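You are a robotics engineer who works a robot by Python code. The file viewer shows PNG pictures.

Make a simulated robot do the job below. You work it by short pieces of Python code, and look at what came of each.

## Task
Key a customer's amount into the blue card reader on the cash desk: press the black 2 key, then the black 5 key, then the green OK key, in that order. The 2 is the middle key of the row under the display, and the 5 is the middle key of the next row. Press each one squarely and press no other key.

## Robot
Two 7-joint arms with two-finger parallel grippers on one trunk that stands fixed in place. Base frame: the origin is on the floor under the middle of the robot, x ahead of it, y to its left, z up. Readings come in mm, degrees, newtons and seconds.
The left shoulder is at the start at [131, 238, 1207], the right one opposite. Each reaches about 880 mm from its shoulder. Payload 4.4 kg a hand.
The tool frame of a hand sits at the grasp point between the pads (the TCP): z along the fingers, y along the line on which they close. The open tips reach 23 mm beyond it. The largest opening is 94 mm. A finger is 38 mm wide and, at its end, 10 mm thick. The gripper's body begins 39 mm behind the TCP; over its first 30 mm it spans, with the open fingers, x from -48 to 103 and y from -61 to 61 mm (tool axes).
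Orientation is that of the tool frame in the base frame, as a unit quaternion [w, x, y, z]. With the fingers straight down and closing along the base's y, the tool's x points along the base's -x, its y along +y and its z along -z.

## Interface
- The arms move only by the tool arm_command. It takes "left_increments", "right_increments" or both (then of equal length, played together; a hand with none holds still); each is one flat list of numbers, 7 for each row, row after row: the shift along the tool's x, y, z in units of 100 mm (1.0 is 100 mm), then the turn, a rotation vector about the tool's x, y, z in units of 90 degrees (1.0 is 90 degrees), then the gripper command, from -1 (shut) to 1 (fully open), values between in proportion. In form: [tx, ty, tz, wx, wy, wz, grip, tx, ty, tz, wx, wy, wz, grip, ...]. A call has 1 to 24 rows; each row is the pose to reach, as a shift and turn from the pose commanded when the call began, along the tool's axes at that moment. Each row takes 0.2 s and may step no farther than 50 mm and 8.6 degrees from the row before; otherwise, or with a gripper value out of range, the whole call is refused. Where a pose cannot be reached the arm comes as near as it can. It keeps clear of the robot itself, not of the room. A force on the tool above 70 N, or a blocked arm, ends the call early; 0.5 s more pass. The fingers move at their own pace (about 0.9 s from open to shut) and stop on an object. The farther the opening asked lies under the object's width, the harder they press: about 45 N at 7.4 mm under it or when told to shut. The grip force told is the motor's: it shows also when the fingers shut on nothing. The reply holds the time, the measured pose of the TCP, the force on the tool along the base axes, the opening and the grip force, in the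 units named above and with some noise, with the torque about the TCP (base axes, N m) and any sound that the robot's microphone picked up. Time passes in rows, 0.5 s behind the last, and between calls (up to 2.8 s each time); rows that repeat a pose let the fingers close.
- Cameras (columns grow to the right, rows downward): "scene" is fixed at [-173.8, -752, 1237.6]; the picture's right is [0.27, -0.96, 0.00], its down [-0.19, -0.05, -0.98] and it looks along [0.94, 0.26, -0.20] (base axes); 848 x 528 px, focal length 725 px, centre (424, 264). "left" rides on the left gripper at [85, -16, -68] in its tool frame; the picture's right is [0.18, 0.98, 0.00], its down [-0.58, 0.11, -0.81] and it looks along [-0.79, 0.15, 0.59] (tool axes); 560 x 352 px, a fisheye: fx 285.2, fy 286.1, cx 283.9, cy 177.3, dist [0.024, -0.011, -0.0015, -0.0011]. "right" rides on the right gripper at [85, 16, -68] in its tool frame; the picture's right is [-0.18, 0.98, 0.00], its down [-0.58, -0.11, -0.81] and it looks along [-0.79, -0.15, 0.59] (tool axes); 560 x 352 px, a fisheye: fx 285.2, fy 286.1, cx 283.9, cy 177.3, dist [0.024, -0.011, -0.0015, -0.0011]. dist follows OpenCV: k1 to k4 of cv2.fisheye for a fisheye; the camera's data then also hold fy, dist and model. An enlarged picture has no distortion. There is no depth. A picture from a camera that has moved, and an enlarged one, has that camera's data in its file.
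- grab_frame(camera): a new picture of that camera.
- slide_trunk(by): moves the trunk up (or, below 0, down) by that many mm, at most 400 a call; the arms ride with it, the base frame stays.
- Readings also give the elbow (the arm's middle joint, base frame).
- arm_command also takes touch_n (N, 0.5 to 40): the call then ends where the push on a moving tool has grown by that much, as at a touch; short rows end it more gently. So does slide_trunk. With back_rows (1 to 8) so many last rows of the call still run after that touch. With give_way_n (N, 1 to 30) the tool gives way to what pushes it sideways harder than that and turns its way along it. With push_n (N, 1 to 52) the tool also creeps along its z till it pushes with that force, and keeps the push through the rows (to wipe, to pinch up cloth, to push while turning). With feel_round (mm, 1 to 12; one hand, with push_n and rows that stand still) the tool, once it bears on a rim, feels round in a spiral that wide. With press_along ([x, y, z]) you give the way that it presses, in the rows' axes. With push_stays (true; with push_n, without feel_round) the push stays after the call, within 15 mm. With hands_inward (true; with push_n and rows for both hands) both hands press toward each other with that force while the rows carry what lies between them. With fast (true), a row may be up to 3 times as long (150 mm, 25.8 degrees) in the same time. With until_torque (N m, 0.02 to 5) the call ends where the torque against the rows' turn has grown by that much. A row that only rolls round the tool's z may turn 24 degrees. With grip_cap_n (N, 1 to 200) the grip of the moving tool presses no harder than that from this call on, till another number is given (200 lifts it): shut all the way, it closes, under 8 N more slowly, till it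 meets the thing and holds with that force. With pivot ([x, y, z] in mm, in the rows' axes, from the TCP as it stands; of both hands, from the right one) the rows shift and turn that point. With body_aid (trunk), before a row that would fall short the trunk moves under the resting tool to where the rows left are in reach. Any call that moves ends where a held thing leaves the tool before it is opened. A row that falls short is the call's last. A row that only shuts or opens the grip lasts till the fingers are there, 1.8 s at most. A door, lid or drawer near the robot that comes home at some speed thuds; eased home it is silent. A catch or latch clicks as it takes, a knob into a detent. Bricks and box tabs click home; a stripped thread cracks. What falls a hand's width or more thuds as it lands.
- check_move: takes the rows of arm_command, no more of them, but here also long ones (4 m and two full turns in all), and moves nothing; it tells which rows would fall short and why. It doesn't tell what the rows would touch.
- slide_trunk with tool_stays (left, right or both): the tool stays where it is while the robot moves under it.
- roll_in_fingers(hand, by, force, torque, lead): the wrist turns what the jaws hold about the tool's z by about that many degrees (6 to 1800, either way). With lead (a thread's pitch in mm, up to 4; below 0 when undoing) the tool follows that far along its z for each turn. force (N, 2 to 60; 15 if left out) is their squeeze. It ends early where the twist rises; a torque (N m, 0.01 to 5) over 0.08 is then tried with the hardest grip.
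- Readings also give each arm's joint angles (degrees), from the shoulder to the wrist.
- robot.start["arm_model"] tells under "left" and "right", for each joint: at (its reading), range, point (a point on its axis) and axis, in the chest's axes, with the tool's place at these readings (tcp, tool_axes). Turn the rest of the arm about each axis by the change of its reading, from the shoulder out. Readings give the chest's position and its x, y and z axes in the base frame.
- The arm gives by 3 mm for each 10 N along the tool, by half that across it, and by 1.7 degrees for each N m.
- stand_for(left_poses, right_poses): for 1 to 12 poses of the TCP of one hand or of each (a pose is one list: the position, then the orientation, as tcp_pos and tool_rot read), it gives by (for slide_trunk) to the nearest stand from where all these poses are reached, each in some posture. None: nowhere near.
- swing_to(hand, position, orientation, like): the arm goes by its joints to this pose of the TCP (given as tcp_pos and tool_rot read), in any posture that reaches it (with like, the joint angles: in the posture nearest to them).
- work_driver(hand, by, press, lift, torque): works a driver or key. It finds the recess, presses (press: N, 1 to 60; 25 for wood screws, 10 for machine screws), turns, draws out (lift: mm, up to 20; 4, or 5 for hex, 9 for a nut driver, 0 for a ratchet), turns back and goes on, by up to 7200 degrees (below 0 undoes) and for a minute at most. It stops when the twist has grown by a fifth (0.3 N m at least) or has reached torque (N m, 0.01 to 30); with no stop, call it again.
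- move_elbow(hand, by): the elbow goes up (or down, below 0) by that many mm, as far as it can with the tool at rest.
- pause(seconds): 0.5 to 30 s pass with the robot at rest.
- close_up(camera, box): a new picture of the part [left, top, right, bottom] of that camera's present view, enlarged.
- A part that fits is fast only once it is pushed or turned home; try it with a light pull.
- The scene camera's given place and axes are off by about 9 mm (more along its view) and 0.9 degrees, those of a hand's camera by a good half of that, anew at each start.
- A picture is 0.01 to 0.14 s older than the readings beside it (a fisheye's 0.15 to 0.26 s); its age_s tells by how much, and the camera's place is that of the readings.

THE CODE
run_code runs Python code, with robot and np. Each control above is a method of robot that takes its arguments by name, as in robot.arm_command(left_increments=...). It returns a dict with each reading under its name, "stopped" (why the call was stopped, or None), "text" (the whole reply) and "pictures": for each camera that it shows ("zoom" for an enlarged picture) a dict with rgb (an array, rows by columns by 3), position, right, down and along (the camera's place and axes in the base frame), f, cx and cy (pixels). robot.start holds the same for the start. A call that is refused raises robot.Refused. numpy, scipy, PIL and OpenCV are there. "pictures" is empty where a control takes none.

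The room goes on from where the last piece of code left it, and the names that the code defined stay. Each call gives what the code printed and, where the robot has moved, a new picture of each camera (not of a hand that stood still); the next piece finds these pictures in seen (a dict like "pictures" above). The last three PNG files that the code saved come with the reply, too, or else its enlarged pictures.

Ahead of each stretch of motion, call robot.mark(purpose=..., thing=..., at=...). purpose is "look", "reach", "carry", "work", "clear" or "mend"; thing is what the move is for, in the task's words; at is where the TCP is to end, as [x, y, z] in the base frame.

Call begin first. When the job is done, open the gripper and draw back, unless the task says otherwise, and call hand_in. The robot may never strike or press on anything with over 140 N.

Request:
begin()

```text
The code runs in /workdir/runs/start0.
time_s: 0.0
left_tcp_pos: [567.6, -8.7, 1136.1]
left_tool_rot: [0.0, 0.0, 1.0, 0.0]
left_contact_force: [-0.6, -0.4, -0.5]
left_moment: [-0.03, 0.03, -0.01]
left_opening: 94.2
left_grip_force: 0.0
left_joint angles: [95.7, 37.0, -57.0, 100.4, -88.1, 104.7, -96.6]
left_elbow: [498.8, 319.5, 1210.1]
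right_tcp_pos: [292.5, -442.5, 1092.6]
right_tool_rot: [0.001, 0.001, 1.0, -0.001]
right_contact_force: [-0.4, -0.1, 0.9]
right_moment: [0.0, -0.01, 0.05]
right_opening: 94.1
right_grip_force: 0.1
right_joint angles: [-30.1, 73.7, 58.5, 143.7, -81.0, 107.0, -144.9]
right_elbow: [4.6, -601.9, 1148.9]
trunk travel left (down, up): [-201.0, 187.0]
chest position: [85.4, -0.4, 1192.9]
chest axes: [[0.977, 0.0, -0.2131], [0.0, 1.0, 0.0], [0.2131, 0.0, 0.977]]
at 0 s; pictures: scene, right, left
```

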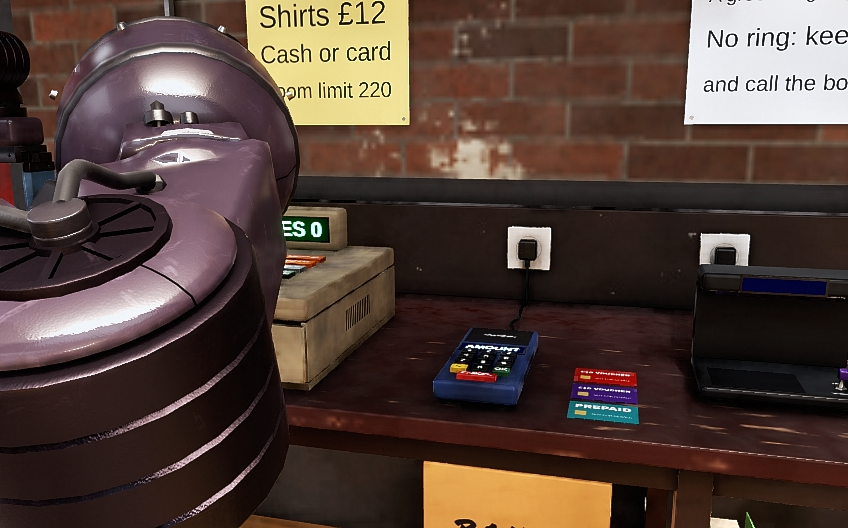

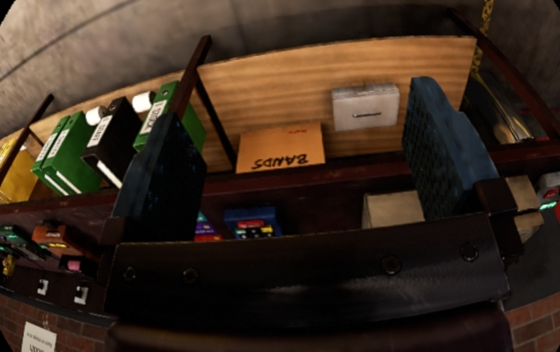

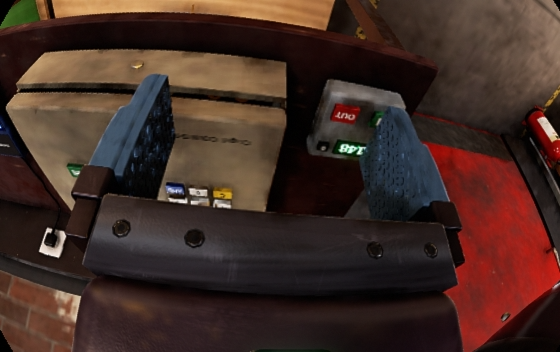

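```python
import pickle
from PIL import Image
print(robot.start.keys())
for k,p in robot.start['pictures'].items():
    print(k,{a:b for a,b in p.items() if a!='rgb'})
print(robot.start['arm_model'])
z1=robot.close_up(camera='scene',box=[420,315,560,415])
z2=robot.close_up(camera='right',box=[205,185,305,255])
for z in (z1,z2):
    p=z['pictures']['zoom']; print({a:b for a,b in p.items() if a!='rgb'},p['rgb'].shape)
```

```text
dict_keys(['stopped', 'text', 'time_s', 'left_tcp_pos', 'left_tool_rot', 'left_contact_force', 'left_moment', 'left_opening', 'left_grip_force', 'left_joint angles', 'left_elbow', 'right_tcp_pos', 'right_tool_rot', 'right_contact_force', 'right_moment', 'right_opening', 'right_grip_force', 'right_joint angles', 'right_elbow', 'trunk travel left (down, up)', 'chest position', 'chest axes', 'pictures', 'arm_model'])
scene {'position': array([-173.8, -752. , 1237.6]), 'right': array([ 0.2697, -0.963 ,  0.    ]), 'down': array([-0.1937, -0.0542, -0.9796]), 'along': array([ 0.9433,  0.2642, -0.2012]), 'f': 725.3, 'cx': 424.0, 'cy': 264.0, 'age_s': 0.053}
right {'position': array([ 207.5, -425.6, 1160.1]), 'right': array([1.834e-01, 9.830e-01, 3.000e-04]), 'down': array([ 0.582 , -0.1088,  0.8058]), 'along': array([ 0.7922, -0.1476, -0.5921]), 'f': 285.2, 'cx': 283.9, 'cy': 177.3, 'fy': 286.1, 'dist': array([ 0.024 , -0.011 , -0.0015, -0.0011]), 'model': 'fisheye', 'age_s': 0.212}
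left {'position': array([ 483.4,  -25.2, 1203.2]), 'right': array([-1.859e-01,  9.826e-01, -5.000e-04]), 'down': array([0.5808, 0.1104, 0.8065]), 'along': array([ 0.7925,  0.1496, -0.5911]), 'f': 285.2, 'cx': 283.9, 'cy': 177.3, 'fy': 286.1, 'dist': array([ 0.024 , -0.011 , -0.0015, -0.0011]), 'model': 'fisheye', 'age_s': 0.221}
{'left': {'at': [95.71, 36.96, -57.01, 100.45, -88.11, 104.71, -96.59], 'range': [[-66.0, 170.0], [-23.0, 147.0], [-147.0, 147.0], [2.0, 144.0], [-164.0, 164.0], [-115.0, 115.0], [-172.0, 172.0]], 'point': [[20.0, 170.8, 0.0], [41.7, 237.7, 23.0], [146.9, 270.9, 44.2], [399.6, 319.1, 103.7], [436.1, 216.7, 141.4], [448.9, -9.1, 205.3], [460.6, -9.1, 151.6]], 'axis': [[0.0, -0.9553, -0.2955], [-0.0994, -0.2941, 0.9506], [-0.9364, -0.2954, -0.1893], [0.2666, -0.2483, -0.9313], [-0.0546, 0.9608, -0.2718], [0.9705, 0.115, 0.2117], [-0.2131, 0.0, 0.977]], 'slides': [False, False, False, False, False, False, False], 'tcp': [483.4, -9.1, 47.0], 'tool_axes': [[-0.977, -0.0003, -0.2131], [-0.0003, 1.0, -0.0001], [0.2131, 0.0, -0.977]]}, 'right': {'at': [-30.11, 73.66, 58.54, 143.68, -80.97, 106.96, -144.88], 'range': [[-66.0, 170.0], [-23.0, 147.0], [-147.0, 147.0], [2.0, 144.0], [-164.0, 164.0], [-115.0, 115.0], [-172.0, 172.0]], 'point': [[20.0, -170.8, 0.0], [9.0, -243.9, 2.8], [-22.1, -349.2, -20.8], [-69.1, -605.9, -60.7], [24.0, -571.4, -2.6], [188.9, -442.0, 103.6], [200.6, -442.0, 49.8]], 'axis': [[0.0, -0.9553, 0.2955], [-0.865, 0.1483, 0.4793], [-0.2771, -0.9376, -0.2101], [-0.5196, -0.0377, 0.8536], [0.702, 0.5507, 0.4516], [-0.5626, 0.8176, -0.1225], [0.213, 0.0001, -0.9771]], 'slides': [False, False, False, False, False, False, False], 'tcp': [223.4, -442.0, -54.7], 'tool_axes': [[-0.9771, -0.0005, -0.213], [-0.0005, 1.0, 0.0], [0.213, 0.0001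, -0.9771]]}}
{'position': array([-173.8, -752. , 1237.6]), 'right': array([ 0.2697, -0.963 ,  0.    ]), 'down': array([-0.1937, -0.0542, -0.9796]), 'along': array([ 0.9433,  0.2642, -0.2012]), 'f': 3829.8, 'cx': 75.5, 'cy': -269.3, 'age_s': 0.053} (528, 848, 3)
{'position': array([ 207.5, -425.6, 1160.1]), 'right': array([1.834e-01, 9.830e-01, 3.000e-04]), 'down': array([ 0.582 , -0.1088,  0.8058]), 'along': array([ 0.7922, -0.1476, -0.5921]), 'f': 1528.9, 'cx': 444.1, 'cy': 41.1, 'age_s': 0.212} (560, 560, 3)
at 0 s; pictures: 002_zoom.png, 003_zoom.png
```

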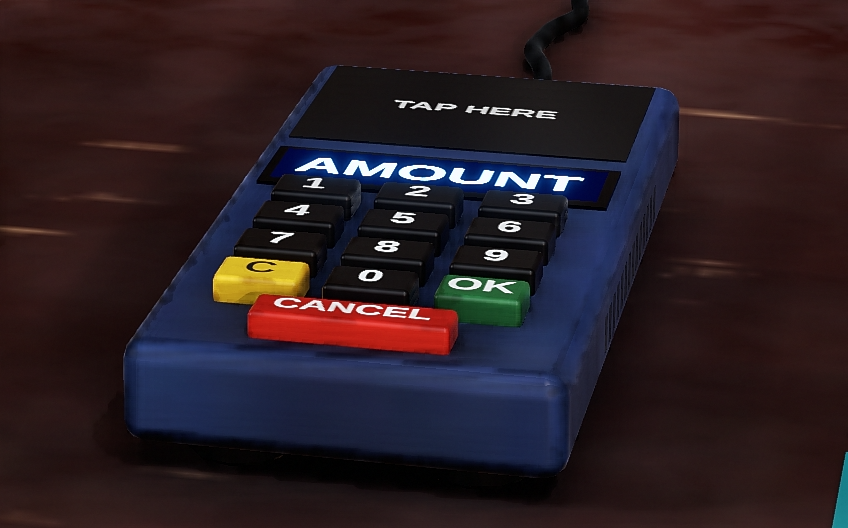

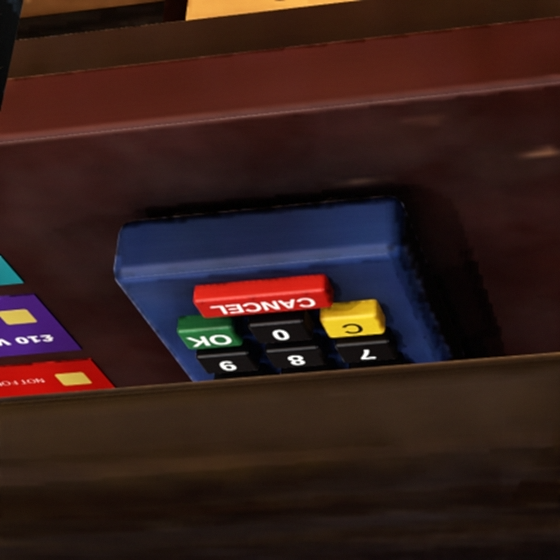

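```python
def ray(p,u,v):
    d=p['along']+p['right']*(u-p['cx'])/p['f']+p['down']*(v-p['cy'])/p.get('fy',p['f'])
    return np.array(p['position'],float),d/np.linalg.norm(d)
def tri(rays):
    A=np.zeros((3,3));b=np.zeros(3)
    for o,d in rays:
        M=np.eye(3)-np.outer(d,d);A+=M;b+=M@o
    X=np.linalg.solve(A,b)
    return X,[round(float(np.linalg.norm(np.cross(X-o,d))),1) for o,d in rays]
S=z1['pictures']['zoom'];R0=z2['pictures']['zoom']
sp={'1':(314,183),'2':(418,191),'3':(522,199),'4':(297,210),'5':(403,218),'6':(509,227),'7':(281,237),'8':(386,246),'9':(496,255),'C':(260,266),'0':(370,276),'OK':(481,286),'CAN':(351,308)}
rp={'7':(367,354),'8':(297,360),'9':(228,365),'C':(352,328),'0':(281,334),'OK':(208,341),'CAN':(263,305)}
for k in rp:
    X,e=tri([ray(S,*sp[k]),ray(R0,*rp[k])]);print(k,X.round(1),e)
```

```text
7 [ 728.5 -552.6  915.5] [2.0, 2.0]
8 [ 728.  -579.7  915.8] [1.9, 1.9]
9 [ 729.  -607.3  915.4] [2.2, 2.2]
C [ 704.4 -552.7  916.1] [1.9, 1.9]
0 [ 706.1 -580.   915.4] [2.0, 2.0]
OK [ 705.4 -607.7  915.9] [1.8, 1.8]
CAN [ 682.3 -580.   915.5] [2.1, 2.1]
at 0 s; pictures: none, as the robot has not moved
```

```python
def onz(p,u,v,z):
    o,d=ray(p,u,v);return o+d*(z-o[2])/d[2]
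for k in sp: print(k,onz(S,*sp[k],917.5).round(1))
for uv in [(220,257),(308,263),(302,276),(213,269)]: print(onz(S,*uv,917.5).round(1))
a=robot.close_up(camera='right',box=[90,90,250,250])
b=robot.close_up(camera='right',box=[370,60,540,230])
c=robot.close_up(camera='left',box=[60,60,220,220])
for z in (a,b,c):
    p=z['pictures']['zoom']; print({a_:b_ for a_,b_ in p.items() if a_!='rgb'},p['rgb'].shape)
```

```text
1 [ 772.9 -552.2  917.5]
2 [ 773.8 -579.8  917.5]
3 [ 774.6 -607.1  917.5]
4 [ 750.2 -552.6  917.5]
5 [ 751.3 -580.1  917.5]
6 [ 751.7 -607.5  917.5]
7 [ 728.5 -553.2  917.5]
8 [ 728.9 -580.1  917.5]
9 [ 729.7 -607.8  917.5]
C [ 705.9 -553.   917.5]
0 [ 706.1 -580.6  917.5]
OK [ 706.4 -608.   917.5]
CAN [ 682.7 -580.6  917.5]
[ 709.7 -541.9  917.5]
[ 711.2 -563.9  917.5]
[ 701.6 -564.5  917.5]
[ 700.6 -542.3  917.5]
{'position': array([ 207.5, -425.6, 1160.1]), 'right': array([1.834e-01, 9.830e-01, 3.000e-04]), 'down': array([ 0.582 , -0.1088,  0.8058]), 'along': array([ 0.7922, -0.1476, -0.5921]), 'f': 787.7, 'cx': 653.9, 'cy': 305.7, 'age_s': 0.212} (560, 560, 3)
{'position': array([ 207.5, -425.6, 1160.1]), 'right': array([1.834e-01, 9.830e-01, 3.000e-04]), 'down': array([ 0.582 , -0.1088,  0.8058]), 'along': array([ 0.7922, -0.1476, -0.5921]), 'f': 541.1, 'cx': -169.1, 'cy': 376.7, 'age_s': 0.212} (560, 560, 3)
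{'position': array([ 483.4,  -25.2, 1203.2]), 'right': array([-1.859e-01,  9.826e-01, -5.000e-04]), 'down': array([0.5808, 0.1104, 0.8065]), 'along': array([ 0.7925,  0.1496, -0.5911]), 'f': 670.4, 'cx': 713.3, 'cy': 402.7, 'age_s': 0.221} (560, 560, 3)
at 0 s; pictures: 004_zoom.png, 005_zoom.png, 006_zoom.png
```

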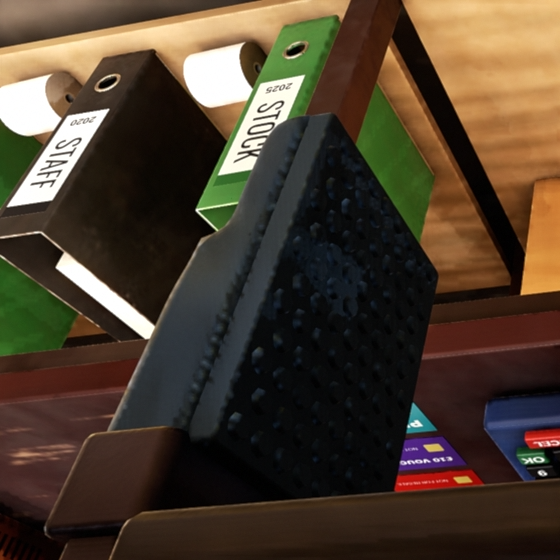

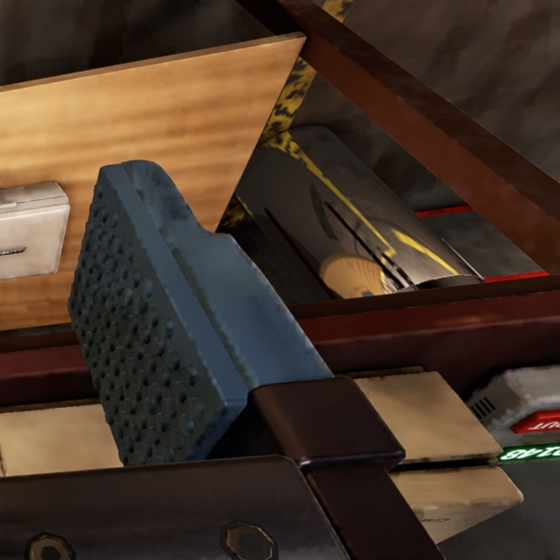

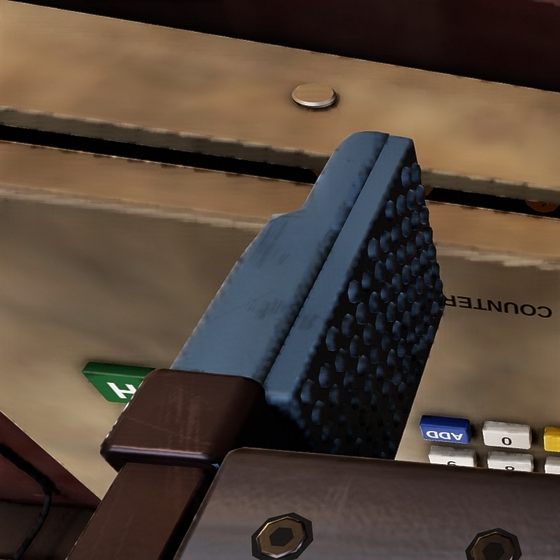

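```python
from scipy.spatial.transform import Rotation as Rot
def q2R(q): return Rot.from_quat([q[1],q[2],q[3],q[0]]).as_matrix()
def R2q(R):
    q=Rot.from_matrix(R).as_quat();return [q[3],q[0],q[1],q[2]]
def Rtilt(a,yaw=0):
    a=np.radians(a)
    R=np.array([[-np.cos(a),0,np.sin(a)],[0,1,0],[-np.sin(a),0,-np.cos(a)]])
    return Rot.from_euler('z',yaw,degrees=True).as_matrix()@R
def rows(p0,Ra,poses,grips):
    out=[]
    for (p,R),g in zip(poses,grips):
        out+=list(Ra.T@(np.array(p)-p0)/100)+list(Rot.from_matrix(Ra.T@R).as_rotvec(degrees=True)/90)+[g]
    return [float(x) for x in out]
p0=np.array(robot.start['right_tcp_pos']);Rs=q2R(robot.start['right_tool_rot'])
# finger corners from the right camera (pad plane y=-47 / +47)
def tool_ray(p,u,v,pos,R):
    o,d=ray(p,u,v);return R.T@(o-pos),R.T@d
for pic,uv,y in [(a,(333,114),-47),(a,(438,277),-47),(b,(103,166),47),(b,(68,305),47)]:
    o,d=tool_ray(pic['pictures']['zoom'],*uv,p0,Rs);print((o+d*(y-o[1])/d[1]).round(1))
for pic,uv in [(a,(333,114)),(a,(305,117)),(a,(280,124)),(a,(225,228)),(a,(200,240)),(b,(103,166)),(b,(155,163)),(b,(205,230)),(b,(230,236))]:
    o,d=tool_ray(pic['pictures']['zoom'],*uv,p0,Rs);print('side',(o+d*(19-o[0])/d[0]).round(1))
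SC=robot.start['pictures']['scene']
print('register',onz(SC,308,390,882).round(),onz(SC,394,316,882).round(),'laptop',onz(SC,700,400,882).round(),'desk edge',onz(SC,500,448,882).round())
TIP=np.array([19,0,23.])
RP=Rtilt(25,0.8)
pA=np.array([682,-566,985.])-RP@TIP
N=15
poses=[]
rv=Rot.from_matrix(Rs.T@RP).as_rotvec()
for i in range(1,N+1):
    s=(1-np.cos(np.pi*i/N))/2
    p=p0+(pA-p0)*s+np.array([0,0,15])*4*s*(1-s)
    poses.append((p,Rs@Rot.from_rotvec(rv*s).as_matrix()))
inc=rows(p0,Rs,poses,[-1]*N)
pK=np.array([774,-580,910.])-RP@TIP
pO=np.array([706,-608,910.])-RP@TIP
print(robot.check_move(right_increments=inc+rows(p0,Rs,[(pK,RP),(pO,RP)],[-1,-1]))['text'])
```

```text
[ 14.4 -47.   29.2]
[-26.7 -47.   29. ]
[34.1 47.   2.6]
[ 4.6 47.   3.1]
side [ 19.  -42.8  22.8]
side [ 19.  -47.4  23.2]
side [ 19.  -51.1  22.4]
side [ 19.  -52.9   2.3]
side [ 19.  -55.9   0.7]
side [19.  56.  23.4]
side [19.  64.6 21.9]
side [19.  65.7  2.7]
side [19.  68.5  0.6]
register [ 656. -361.  882.] [1029. -359.  882.] laptop [ 759. -856.  882.] desk edge [ 556. -634.  882.]
right hand would fall short: row 12, 13, 14, 15, 16, 17 (row 12: joint 1, 7 at its end (1 is at the shoulder); short by 10.0 mm and 1.0 degrees; another posture of the arm reaches the last pose; with body_aid the robot looks for a place from which the rows are in reach)
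at 0 s; pictures: scene
```

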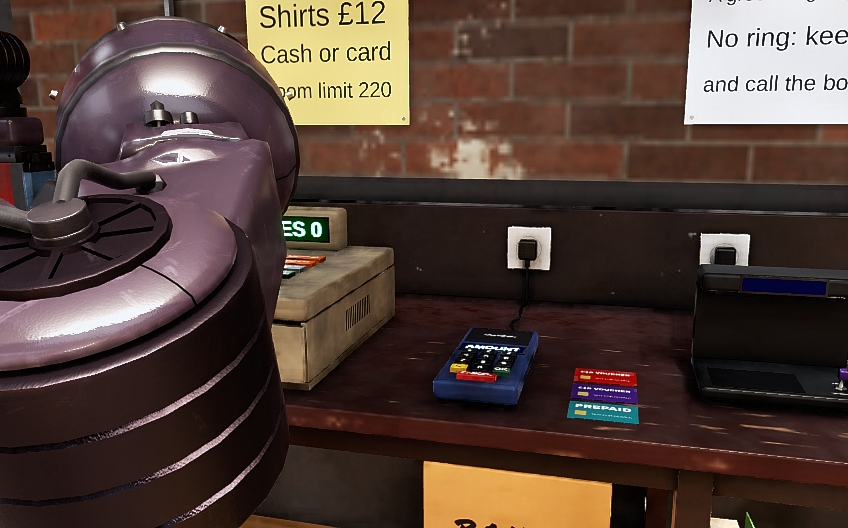

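```python
def approach(RP,tipA,N=15):
    pA=np.array(tipA)-RP@TIP
    rv=Rot.from_matrix(Rs.T@RP).as_rotvec();poses=[]
    for i in range(1,N+1):
        s=(1-np.cos(np.pi*i/N))/2
        poses.append((p0+(pA-p0)*s+np.array([0,0,15])*4*s*(1-s),Rs@Rot.from_rotvec(rv*s).as_matrix()))
    return poses
for yaw in (-10,-15,-20,-25,-30,-40):
    RP=Rtilt(27,yaw)
    ps=approach(RP,[690,-555,985.])+[(np.array(t)-RP@TIP,RP) for t in ([774,-580,935.],[774,-580,908.],[751,-580,908.],[706,-608,908.],[690,-600,1000.])]
    print(yaw,robot.check_move(right_increments=rows(p0,Rs,ps,[-1]*len(ps)))['text'])
z3=robot.close_up(camera='scene',box=[445,340,525,388]);S2=z3['pictures']['zoom']
z4=robot.close_up(camera='right',box=[230,205,280,245]);R2=z4['pictures']['zoom']
```

```text
-10 right hand would fall short: row 16, 17, 18, 19, 20 (row 16: joint 1, 7 at its end (1 is at the shoulder); short by 73.0 mm and 0.0 degrees; another posture of the arm reaches the last pose; with body_aid the robot looks for a place from which the rows are in reach)
-15 right hand would fall short: row 16, 17, 18, 19, 20 (row 16: joint 1, 2 at its end (1 is at the shoulder); short by 61.0 mm and 0.0 degrees; another posture of the arm reaches the last pose; with body_aid the robot looks for a place from which the rows are in reach)
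-20 right hand would fall short: row 16, 17, 18, 19 (row 16: joint 1, 2 at its end (1 is at the shoulder); short by 62.0 mm and 0.0 degrees; another posture of the arm reaches the last pose; with body_aid the robot looks for a place from which the rows are in reach)
-25 right hand would fall short: row 16, 17, 18, 19 (row 16: joint 1, 2 at its end (1 is at the shoulder); short by 63.0 mm and 0.0 degrees; another posture of the arm reaches the last pose; with body_aid the robot looks for a place from which the rows are in reach)
-30 right hand would fall short: row 16, 17, 18, 19 (row 16: joint 1, 2 at its end (1 is at the shoulder); short by 64.0 mm and 0.0 degrees; another posture of the arm reaches the last pose; with body_aid the robot looks for a place from which the rows are in reach)
-40 right hand would fall short: row 16, 17, 18, 19 (row 16: joint 1, 2 at its end (1 is at the shoulder); short by 69.0 mm and 0.0 degrees; another posture of the arm reaches the last pose; with body_aid the robot looks for a place from which the rows are in reach)
at 0 s; pictures: scene, 015_zoom.png, 016_zoom.png
```

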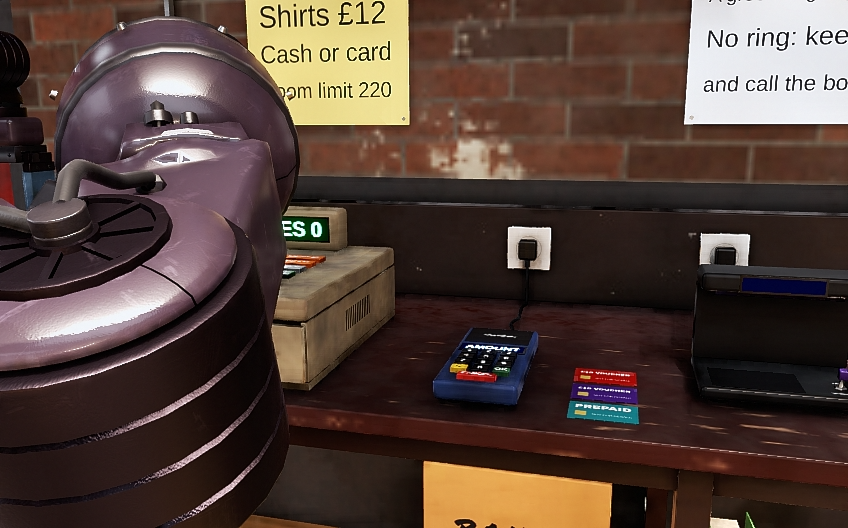

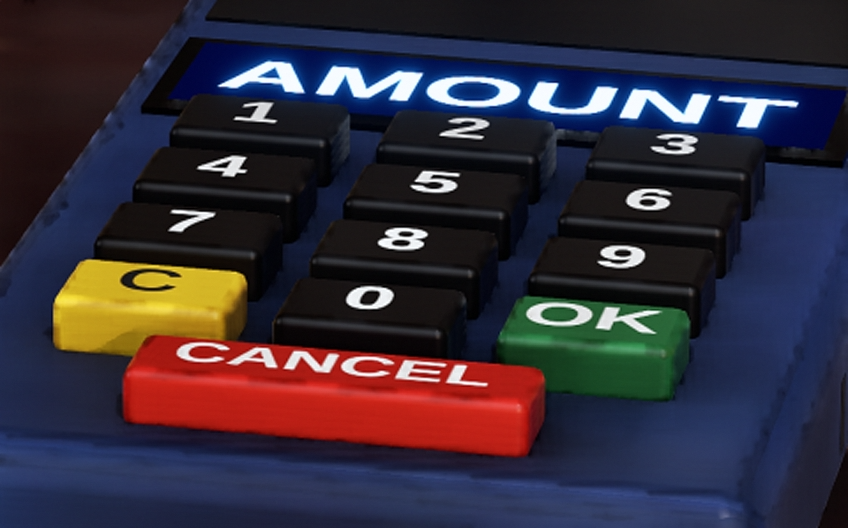

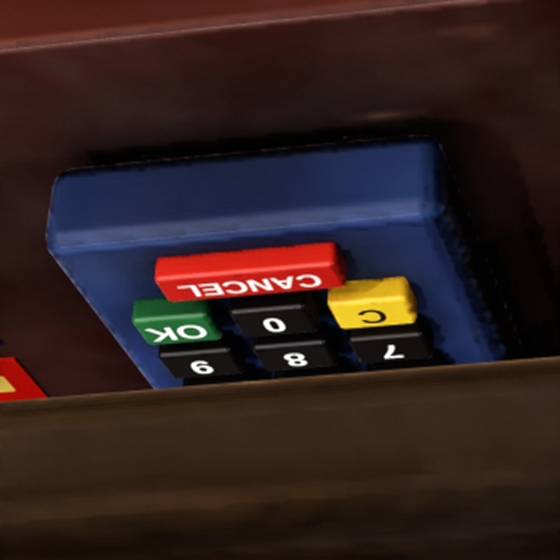

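```python
from scipy.optimize import least_squares
AM=robot.start['arm_model']['right']
CP=np.array(robot.start['chest position']);CR=np.array(robot.start['chest axes']).T
q0=np.array(AM['at']);rng=np.array(AM['range'])
def fk(q,CP=CP,CR=CR):
    R=np.eye(3);t=np.zeros(3);pts=[]
    for i in range(7):
        ax=np.array(AM['axis'][i]);ax=ax/np.linalg.norm(ax);pt=np.array(AM['point'][i])
        pts.append(CP+CR@(R@pt+t))
        Ri=Rot.from_rotvec(ax*np.radians(q[i]-q0[i])).as_matrix()
        t=R@(pt-Ri@pt)+t;R=R@Ri
    return CP+CR@(R@np.array(AM['tcp'])+t),CR@R@np.array(AM['tool_axes']).T,np.array(pts)
print(fk(q0)[0],fk(q0)[2].round())
def ik(p,R,qi,w=0.01):
    def f(q):
        P,Rr,_=fk(q);return np.r_[P-p,Rot.from_matrix(R.T@Rr).as_rotvec(degrees=True)*5,w*(q-qi)]
    s=least_squares(f,np.clip(qi,rng[:,0]+1,rng[:,1]-1),bounds=(rng[:,0],rng[:,1]))
    return s.x,np.linalg.norm(s.fun[:6])
rs=np.random.RandomState(0)
for yaw in (0,-15,-25):
    RP=Rtilt(27,yaw);p=np.array([774,-580,915.])-RP@TIP
    sols=[]
    for k in range(40):
        q,e=ik(p,RP,rs.uniform(rng[:,0],rng[:,1]))
        if e<1: sols.append((min((q-rng[:,0]).min(),(rng[:,1]-q).min()),q))
    sols.sort(key=lambda x:-x[0])
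    print('yaw',yaw)
    for m,q in sols[:10]: print(round(m),q.round(),fk(q)[2][3].round())
for uv in [(70,259),(246,272),(234,316),(52,302),(518,295),(692,308),(678,352),(497,337)]: print(onz(S2,*uv,917.5).round(1))
```

```text
[ 292.00523 -442.4     1091.85156] [[ 105. -171. 1189.]
 [  95. -244. 1194.]
 [  59. -350. 1177.]
 [   5. -606. 1148.]
 [ 108. -572. 1185.]
 [ 292. -442. 1254.]
 [ 292. -442. 1199.]]
yaw 0
48 [ 81.  70. -88.  50. 111. -44.  -7.] [ 381. -519. 1192.]
48 [ 63.  65. -45.  50.  81. -58.  -5.] [ 367. -521. 1123.]
47 [ 59.  60. -30.  49.  70. -64.  -7.] [ 367. -513. 1095.]
47 [ 57.  57. -19.  49.  62. -68.  -9.] [ 369. -503. 1076.]
45 [ 85.  70. -99.  50. 119. -41. -10.] [ 387. -513. 1206.]
43 [ 56.  53. -10.  49.  54. -72. -11.] [ 372. -491. 1061.]
43 [ 56.  53.  -9.  49.  53. -72. -12.] [ 373. -490. 1059.]
41 [ 55.  50.  -2.  49.  48. -74. -14.] [ 377. -480. 1049.]
41 [ 84.  22.  96.  50. -46. -74. -58.] [ 485. -313. 1104.]
37 [ 90.  24. 110.  50. 121.  68. 117.] [ 494. -311. 1139.]
yaw -15
51 [ 66.  66. -53.  53.  77. -57.  16.] [ 368. -524. 1136.]
50 [ 62.  64. -42.  52.  69. -61.  15.] [ 366. -520. 1115.]
50 [ 59.  61. -31.  52.  62. -64.  13.] [ 366. -513. 1095.]
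46 [  87.   70. -101.   53.  107.  -40.   16.] [ 389. -511. 1213.]
42 [ 89.  20. 105.  53. -59. -65. -47.] [ 494. -293. 1126.]
41 [ 55.  50.  -4.  52.  41. -74.   5.] [ 375. -479. 1045.]
38 [ 91.  21. 109.  53. 118.  64. 132.] [ 496. -293. 1135.]
38 [ 91.  21. 109.  53. 117.  63. 132.] [ 496. -293. 1136.]
37 [ 55.  44.   9.  52.  30. -78.  -1.] [ 385. -456. 1027.]
37 [ 87.  20. 100.  53. 125.  68. 135.] [ 491. -294. 1112.]
yaw -25
52 [ 75.  69. -73.  54.  83. -52.  32.] [ 377. -521. 1171.]
52 [ 75.  69. -74.  54.  83. -52.  32.] [ 378. -521. 1171.]
51 [ 69.  67. -60.  53.  75. -56.  30.] [ 372. -522. 1147.]
51 [ 61.  63. -40.  53.  62. -63.  27.] [ 369. -516. 1110.]
51 [ 61.  62. -38.  53.  61. -64.  27.] [ 369. -515. 1107.]
40 [ 55.  49.  -5.  53.  36. -75.  16.] [ 377. -476. 1044.]
39 [ 73.  20.  71.  54. -34. -76. -23.] [ 464. -314. 1046.]
39 [ 55.  47.  -1.  53.  32. -76.  14.] [ 380. -469. 1037.]
37 [ 55.  45.   3.  53.  29. -78.  13.] [ 383. -461. 1031.]
37 [ 55.  45.   4.  53.  28. -78.  12.] [ 384. -460. 1030.]
[ 710.3 -542.1  917.5]
[ 711.5 -564.1  917.5]
[ 695.6 -566.1  917.5]
[ 694.5 -543.6  917.5]
[ 712.3 -597.9  917.5]
[ 713.4 -619.2  917.5]
[ 697.7 -620.   917.5]
[ 696.9 -598.2  917.5]
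at 0 s; pictures: none, as the robot has not moved
```

```python
for yaw in (-15,-20):
    RP=Rtilt(27,yaw)
    qi=np.array([55,64,-40,68,-105,65,-160.])
    for t in ([692,-552,985.],[774,-580,935.],[774,-580,910.],[751,-580,910.],[706,-608,910.],[660,-580,1020.]):
        qi,e=ik(np.array(t)-RP@TIP,RP,qi);print(yaw,t,qi.round(),round(e,2),fk(qi)[2][3].round())
RP=Rtilt(27,-20);pA=np.array([692,-552,985.])-RP@TIP
for seed in ([55,64,-40,68,-105,65,-160.],[40,60,-20,68,-115,75,-160.],[65,70,-60,68,-95,60,-160.]):
    qA,e=ik(pA,RP,np.array(seed));print(qA.round(),e)
    for s in np.linspace(0,1,9):
        P,R,pts=fk(q0+(qA-q0)*s);print('  ',P.round(),'z',R[:,2].round(2),'x',R[:,0].round(2),'elbow',pts[3].round())
```

```text
-15 [692, -552, 985.0] [  51.   80.  -36.   83. -108.   66. -149.] 0.0 [ 283. -581. 1161.]
-15 [774, -580, 935.0] [  62.   65.  -40.   54. -111.   63. -165.] 0.0 [ 365. -523. 1122.]
-15 [774, -580, 910.0] [  61.   63.  -41.   52. -111.   61. -165.] 0.0 [ 366. -518. 1111.]
-15 [751, -580, 910.0] [  57.   67.  -40.   60. -111.   61. -161.] 0.0 [ 341. -538. 1112.]
-15 [706, -608, 910.0] [  50.   74.  -38.   68. -108.   58. -161.] 0.0 [ 297. -568. 1123.]
-15 [660, -580, 1020.0] [  48.   87.  -33.   86. -102.   66. -151.] 0.0 [ 250. -596. 1194.]
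-20 [692, -552, 985.0] [  52.   80.  -36.   83. -111.   68. -143.] 0.0 [ 286. -580. 1160.]
-20 [774, -580, 935.0] [  63.   64.  -41.   54. -114.   64. -159.] 0.0 [ 366. -521. 1122.]
-20 [774, -580, 910.0] [  61.   63.  -41.   53. -114.   61. -159.] 0.0 [ 367. -517. 1111.]
-20 [751, -580, 910.0] [  57.   67.  -40.   60. -114.   62. -155.] 0.0 [ 343. -537. 1112.]
-20 [706, -608, 910.0] [  50.   74.  -38.   68. -110.   59. -154.] 0.0 [ 299. -568. 1123.]
-20 [660, -580, 1020.0] [  48.   87.  -34.   86. -105.   67. -145.] 0.0 [ 252. -596. 1193.]
[  52.   80.  -36.   83. -111.   68. -143.] 0.001155429438531794
   [ 292. -442. 1092.] z [-0.  0. -1.] x [-1. -0.  0.] elbow [   5. -606. 1148.]
   [ 348. -452. 1076.] z [ 0.07  0.09 -0.99] x [-1.    0.06 -0.06] elbow [  41. -611. 1127.]
   [ 405. -459. 1059.] z [ 0.13  0.15 -0.98] x [-0.99  0.12 -0.11] elbow [  79. -612. 1112.]
   [ 461. -466. 1041.] z [ 0.18  0.17 -0.97] x [-0.97  0.17 -0.15] elbow [ 119. -611. 1105.]
   [ 516. -474. 1025.] z [ 0.23  0.17 -0.96] x [-0.96  0.22 -0.19] elbow [ 158. -608. 1104.]
   [ 568. -484. 1012.] z [ 0.28  0.13 -0.95] x [-0.94  0.26 -0.24] elbow [ 195. -603. 1109.]
   [ 616. -500. 1004.] z [ 0.33  0.06 -0.94] x [-0.91  0.29 -0.3 ] elbow [ 229. -596. 1121.]
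   [ 660. -523. 1004.] z [ 0.38 -0.04 -0.93] x [-0.88  0.31 -0.37] elbow [ 260. -588. 1138.]
   [ 698. -554. 1014.] z [ 0.43 -0.16 -0.89] x [-0.84  0.3  -0.45] elbow [ 286. -580. 1160.]
[  44.   69.  -16.   82. -122.   79. -149.] 0.0007552343521435701
   [ 292. -442. 1092.] z [-0.  0. -1.] x [-1. -0.  0.] elbow [   5. -606. 1148.]
   [ 344. -463. 1081.] z [ 0.09  0.06 -0.99] x [-0.99  0.08 -0.09] elbow [  33. -609. 1123.]
   [ 397. -482. 1068.] z [ 0.17  0.1  -0.98] x [-0.98  0.15 -0.15] elbow [  65. -609. 1102.]
   [ 451. -498. 1053.] z [ 0.24  0.12 -0.96] x [-0.95  0.22 -0.21] elbow [ 101. -607. 1086.]
   [ 504. -512. 1038.] z [ 0.29  0.11 -0.95] x [-0.93  0.27 -0.25] elbow [ 138. -602. 1076.]
   [ 556. -524. 1025.] z [ 0.33  0.07 -0.94] x [-0.91  0.3  -0.29] elbow [ 177. -596. 1072.]
   [ 606. -533. 1015.] z [ 0.37  0.02 -0.93] x [-0.88  0.32 -0.34] elbow [ 216. -588. 1074.]
   [ 654. -543. 1011.] z [ 0.4  -0.06 -0.92] x [-0.86  0.32 -0.39] elbow [ 254. -577. 1082.]
   [ 698. -554. 1014.] z [ 0.43 -0.16 -0.89] x [-0.84  0.3  -0.45] elbow [ 290. -565. 1096.]
[  64.   85.  -58.   83. -103.   60. -140.] 0.0013841132126007198
   [ 292. -442. 1092.] z [-0.  0. -1.] x [-1. -0.  0.] elbow [   5. -606. 1148.]
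   [ 352. -441. 1071.] z [ 0.05  0.12 -0.99] x [-1.    0.04 -0.05] elbow [  49. -612. 1127.]
   [ 412. -439. 1050.] z [ 0.1   0.19 -0.98] x [-0.99  0.08 -0.08] elbow [  94. -613. 1116.]
   [ 471. -436. 1030.] z [ 0.14  0.23 -0.96] x [-0.99  0.13 -0.11] elbow [ 139. -612. 1113.]
   [ 526. -438. 1011.] z [ 0.18  0.22 -0.96] x [-0.97  0.17 -0.15] elbow [ 180. -608. 1120.]
   [ 577. -448.  998.] z [ 0.23  0.17 -0.96] x [-0.96  0.22 -0.19] elbow [ 217. -602. 1134.]
   [ 624. -470.  991.] z [ 0.29  0.09 -0.95] x [-0.93  0.26 -0.26] elbow [ 248. -595. 1155.]
   [ 665. -505.  996.] z [ 0.36 -0.02 -0.93] x [-0.89  0.29 -0.35] elbow [ 273. -587. 1180.]
   [ 698. -554. 1014.] z [ 0.43 -0.16 -0.89] x [-0.84  0.3  -0.45] elbow [ 289. -580. 1208.]
at 0 s; pictures: none, as the robot has not moved
```

```python
RP=Rtilt(27,-20);pA=np.array([692,-552,985.])-RP@TIP
qA,e=ik(pA,RP,np.array([46,73,-23,83,-118,75,-147.]))
robot.mark(purpose='reach',thing='black 2 key of the blue card reader',at=[float(x) for x in pA])
r=robot.swing_to(hand='right',position=[float(x) for x in pA],orientation=[float(x) for x in R2q(RP)],like=[float(x) for x in qA])
print(r['text']);print(pA,R2q(RP))
```

```text
time_s: 4.1
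left_tcp_pos: [567.5, -8.7, 1136.2]
left_tool_rot: [0.0, 0.0, 1.0, 0.0]
left_contact_force: [0.4, 0.6, 0.7]
left_moment: [-0.02, 0.01, -0.04]
left_opening: 94.2
left_grip_force: 0.0
left_joint angles: [95.9, 37.0, -57.0, 100.5, -88.0, 104.8, -96.5]
left_elbow: [498.8, 319.5, 1210.1]
right_tcp_pos: [697.8, -555.0, 1015.0]
right_tool_rot: [0.231, 0.168, 0.958, -0.041]
right_contact_force: [0.2, 0.4, -0.4]
right_moment: [0.01, 0.01, 0.04]
right_opening: 94.1
right_grip_force: 0.1
right_joint angles: [46.6, 74.6, -24.6, 82.6, -116.6, 73.7, -146.1]
right_elbow: [286.9, -573.2, 1123.3]
trunk travel left (down, up): [-201.0, 187.0]
chest position: [85.4, 0.2, 1191.3]
chest axes: [[0.9767, 0.0, -0.2148], [0.0, 1.0, 0.0], [0.2148, 0.0, 0.9767]]
[ 698.09610784 -554.2188018  1014.11896955] [np.float64(0.22989880423005152), np.float64(0.16885026469519468), np.float64(0.9575974364034956), np.float64(-0.04053736201837146)]
at 4 s; pictures: scene, right
```

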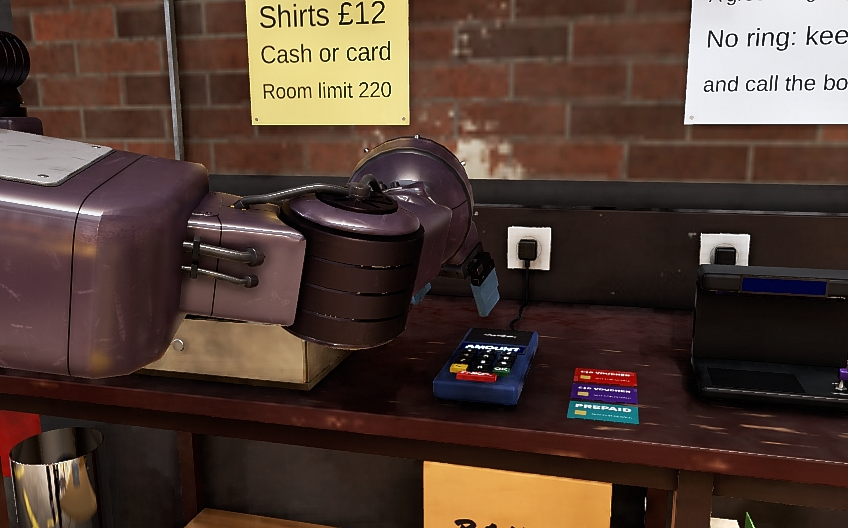

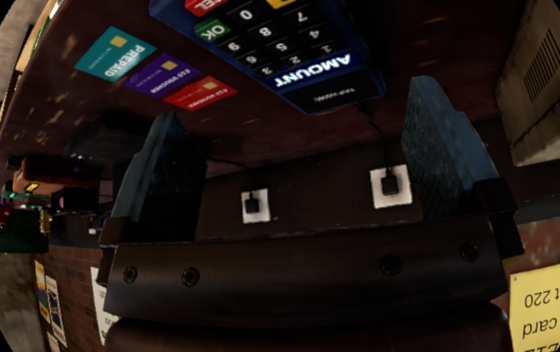

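```python
rA=r;seenA=seen
HA=robot.close_up(camera='right',box=[185,0,365,110])['pictures']['zoom']
SA=robot.close_up(camera='scene',box=[400,250,560,390])['pictures']['zoom']
FA=robot.close_up(camera='right',box=[135,95,215,175])['pictures']['zoom']
for p in (HA,SA,FA): print({a_:b_ for a_,b_ in p.items() if a_!='rgb'},p['rgb'].shape)
def proj(p,X):
    d=np.array(X)-p['position'];return np.array([p['cx']+p['f']*(d@p['right'])/(d@p['along']),p['cy']+p['f']*(d@p['down'])/(d@p['along'])])
for k in sp: print(k,proj(HA,onz(S,*sp[k],917.5)).round())
```

```text
{'position': array([ 604.1, -502.7, 1035.7]), 'right': array([0.4896, 0.8681, 0.0827]), 'down': array([ 0.1049, -0.1527,  0.9827]), 'along': array([ 0.8656, -0.4723, -0.1658]), 'f': 747.4, 'cx': 309.6, 'cy': 646.3, 'age_s': 0.225} (560, 560, 3)
{'position': array([-173.8, -752. , 1237.6]), 'right': array([ 0.2697, -0.963 ,  0.    ]), 'down': array([-0.1937, -0.0542, -0.9796]), 'along': array([ 0.9433,  0.2642, -0.2012]), 'f': 2735.5, 'cx': 212.8, 'cy': 52.8, 'age_s': 0.066} (528, 848, 3)
{'position': array([ 604.1, -502.7, 1035.7]), 'right': array([0.4896, 0.8681, 0.0827]), 'down': array([ 0.1049, -0.1527,  0.9827]), 'along': array([ 0.8656, -0.4723, -0.1658]), 'f': 1633.4, 'cx': 961.6, 'cy': 551.3, 'age_s': 0.225} (560, 560, 3)
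1 [428. 287.]
2 [333. 327.]
3 [251. 362.]
4 [391. 236.]
5 [290. 284.]
6 [201. 325.]
7 [346. 175.]
8 [237. 231.]
9 [144. 281.]
C [289.  90.]
0 [168. 163.]
OK [ 67. 223.]
CAN [76. 70.]
at 4 s; pictures: 020_zoom.png, 021_zoom.png, 022_zoom.png
```

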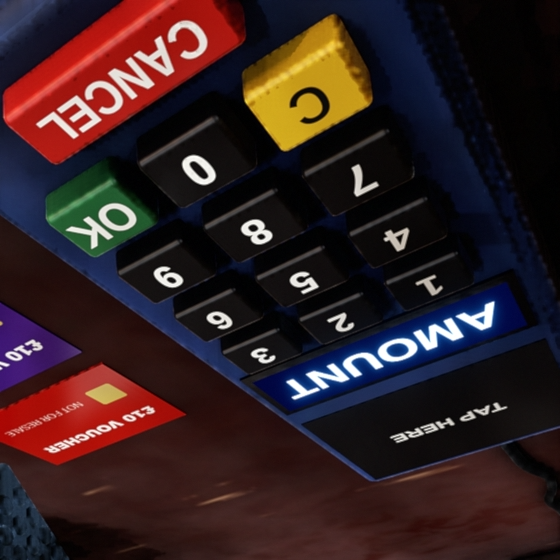

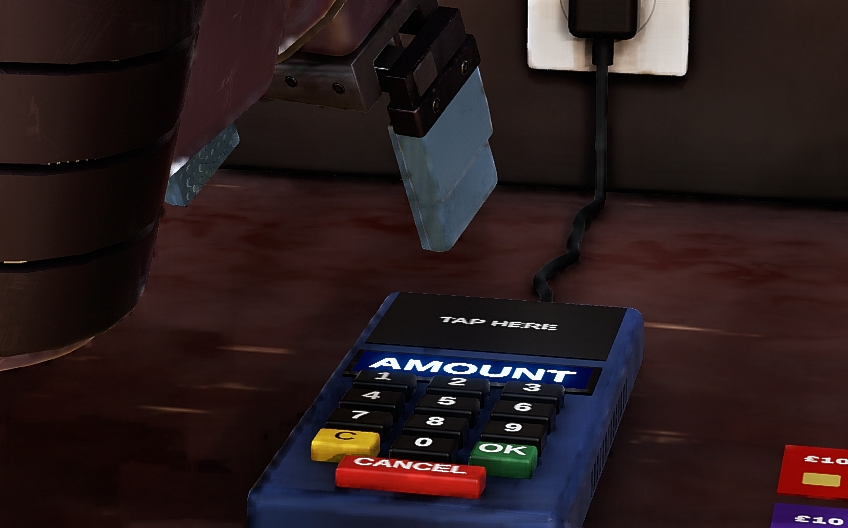

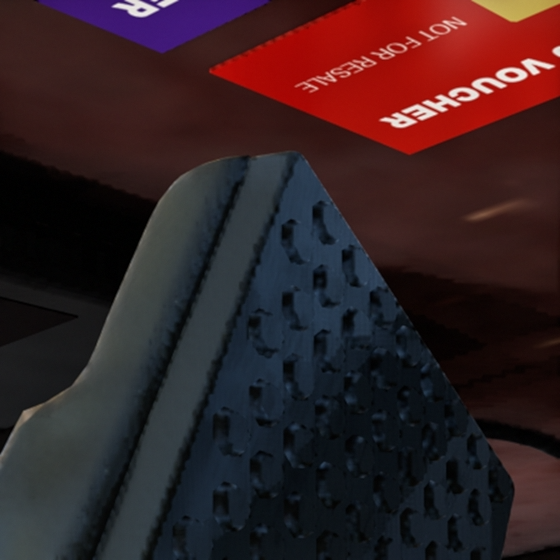

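```python
hp={'1':(430,286),'2':(341,323),'3':(263,356),'4':(397,239),'5':(304,282),'6':(220,320),'7':(361,181),'8':(256,232),'9':(168,277),'C':(310,105),'0':(198,170),'OK':(101,226),'CAN':(123,83)}
grid={'1':(3,1),'2':(3,0),'3':(3,-1),'4':(2,1),'5':(2,0),'6':(2,-1),'7':(1,1),'8':(1,0),'9':(1,-1),'C':(0,1),'0':(0,0),'OK':(0,-1),'CAN':(-1,0)}
poseS=(p0,Rs);poseA=(np.array(rA['right_tcp_pos']),q2R(rA['right_tool_rot']))
# observation: (picture, camera, tool pose, point, uv, sigma px)
obs=[(S,'s',poseS,k,sp[k],2) for k in sp]+[(R0,'h',poseS,k,rp[k],2) for k in rp]+[(HA,'h',poseA,k,hp[k],2) for k in hp]
pa,pb=a['pictures']['zoom'],b['pictures']['zoom']
obs+=[(pa,'h',poseS,(1,-47.05),(333,113),2),(pa,'h',poseS,(-1,-47.05),(439,275),2),(pb,'h',poseS,(1,47.05),(102,165),2),(pb,'h',poseS,(-1,47.05),(67,303),3),
      (FA,'h',poseA,(1,-47.05),(299,150),3),(FA,'h',poseA,(-1,-47.05),(516,484),3),(SA,'s',poseA,(1,-47.05),(421,249),2),(SA,'s',poseA,(1,47.05),(186,207),3)]
def keyp(x,k):
    i,j=grid[k];return x[12:15]+Rot.from_euler('z',x[15],degrees=True).apply([i*x[16],j*x[17],0])
def fixcam(x,p,c,pose):
    q=dict(p)
    if c=='s': dt=x[0:3];dR=Rot.from_rotvec(x[3:6],degrees=True)
    else: dt=pose[1]@x[6:9];dR=Rot.from_rotvec(pose[1]@x[9:12],degrees=True)
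    q['position']=p['position']+dt
    for n in ('right','down','along'): q[n]=dR.apply(np.array(p[n]))
    return q
def res(x):
    out=[]
    for p,c,pose,k,uv,sg in obs:
        X=keyp(x,k) if isinstance(k,str) else pose[0]+pose[1]@np.array([k[0]*x[18],k[1],x[19]])
        out+=list((proj(fixcam(x,p,c,pose),X)-uv)/sg)
    return np.r_[out,x[0:3]/7,x[3:6]/0.6,x[6:9]/3.5,x[9:12]/0.4,(x[18]-19)/0.5,(x[19]-23)/0.5]
x0=np.r_[np.zeros(12),706,-580,916,1,22.5,27.5,19,23]
def fit():
    s=least_squares(res,x0);sd=np.sqrt(np.diag(np.linalg.inv(s.jac.T@s.jac)))
    print(s.x.round(2));print(sd.round(2));print('rms',np.sqrt((s.fun**2).mean()).round(2),'max',np.abs(s.fun).max().round(2))
    for k in ('2','5','OK'): print(k,keyp(s.x,k).round(1))
    return s
sol=fit();print(sol.fun.round(1))
```

```text
[-2.5000e+00  4.2100e+00 -1.0940e+01 -3.5000e-01 -2.7000e-01 -1.0600e+00
 -3.2400e+00 -6.8400e+00  2.9500e+00 -1.4000e-01 -1.4000e-01  1.7000e-01
  7.2326e+02 -5.9203e+02  9.0441e+02 -3.4000e-01  2.3340e+01  2.7960e+01
  1.8340e+01  2.2790e+01]
[5.35 3.92 3.89 0.26 0.2  0.25 0.27 0.33 0.62 0.19 0.09 0.06 0.83 0.51
 0.94 0.21 0.19 0.19 0.16 0.49]
rms 0.73 max 2.08
2 [ 793.3 -592.5  904.4]
5 [ 769.9 -592.3  904.4]
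OK [ 723.1 -620.   904.4]
[ 0.7 -0.7  0.1 -0.1  0.3  0.5  0.4 -0.8 -0.1 -0.1  0.2  0.3 -0.8 -0.4
  0.3  0.1 -0.2  0.7  0.1 -0.3 -0.1 -0.1  0.   0.2  0.5 -0.5 -0.5  0.1
 -0.4 -0.1 -0.3  0.2  0.1  0.1 -0.3  0.1  0.7 -0.4  0.2  1.   0.7  0.7
  0.7  0.   0.2 -0.6  1.3  0.2 -0.1 -0.1 -0.2 -0.5 -0.4 -0.5  0.3 -0.3
 -0.6 -0.6  0.  -0.3 -0.2 -0.8  0.4 -1.7 -0.7  2.1  1.3 -1.1  0.6 -1.5
 -1.3 -0.3 -0.2  0.8 -0.9  1.3  0.1  1.  -1.2  1.3 -1.   0.6 -0.4  0.6
 -1.6 -0.6 -0.5 -1.8 -0.9 -2.   0.8 -0.3 -0.3  0.4 -1.3 -0.4]
at 4 s; pictures: none, as the robot has not moved
```

```python
np.set_printoptions(suppress=True)
K={k:keyp(sol.x,k) for k in ('2','5','OK')}
def line(pa_,pb_,N): return [(pa_+(pb_-pa_)*(1-np.cos(np.pi*i/N))/2,RP) for i in range(1,N+1)]
def tcp(t,h=0): return np.array(t)+[0,0,h]-RP@TIP
ps=line(pA,tcp(K['2'],22),7)+[(tcp(K[k],h),RP) for k,h in [('2',-10),('2',12),('5',12),('5',-10),('5',12),('OK',12),('OK',-10),('OK',30)]]+[(tcp([640,-580,1020]),RP)]
print(robot.check_move(right_increments=rows(pA,RP,ps,[-1]*len(ps)))['text'])
print(ik(tcp(K['2'],-8),RP,np.array(rA['right_joint angles'])))
```

```text
every row is in reach
(array([  63.31160166,   55.45841445,  -31.45530748,   39.8643247 ,
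       -121.03657195,   61.84958172, -168.17940679]), np.float64(0.004654250963799444))
at 4 s; pictures: scene
```

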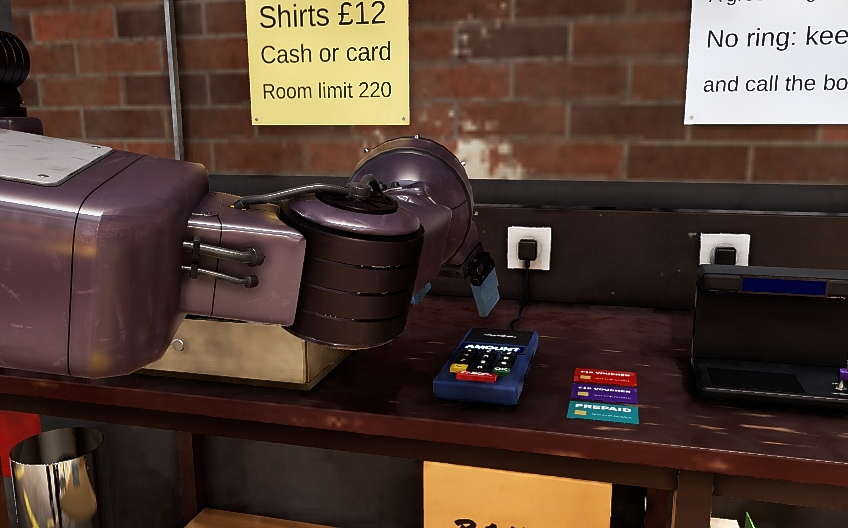

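```python
pH=tcp(K['2'],22)
robot.mark(purpose='reach',thing='black 2 key of the blue card reader',at=[float(x) for x in pH])
ps=line(pA,pH,8)
r=robot.arm_command(right_increments=rows(pA,RP,ps,[-1]*len(ps)))
def show(r):
    print('\n'.join(l for l in r['text'].split('\n') if not l.startswith(('left_','trunk','chest'))))
    P=np.array(r['right_tcp_pos']);R=q2R(r['right_tool_rot']);print('tip',(P+R@TIP).round(1),'stopped',r['stopped']);return P,R
poseH=show(r);print(pH)
HH=robot.close_up(camera='right',box=[170,0,370,130])['pictures']['zoom']
SH=robot.close_up(camera='scene',box=[420,300,560,390])['pictures']['zoom']
```

```text
time_s: 5.9
right_tcp_pos: [797.1, -594.3, 956.1]
right_tool_rot: [0.229, 0.169, 0.958, -0.041]
right_contact_force: [-0.2, 0.3, 0.2]
right_moment: [0.03, -0.03, -0.02]
right_opening: 0.1
right_grip_force: 34.9
right_joint angles: [64.2, 58.1, -32.2, 43.5, -119.8, 65.0, -166.6]
right_elbow: [390.3, -493.3, 1107.5]
right joints allow a turn about the tool's z of: [350.0, 0.0]
tip [ 790.9 -592.1  927. ] stopped None
[ 799.36464126 -594.66989832  955.52978764]
at 6 s; pictures: scene, right, 026_zoom.png, 027_zoom.png
```

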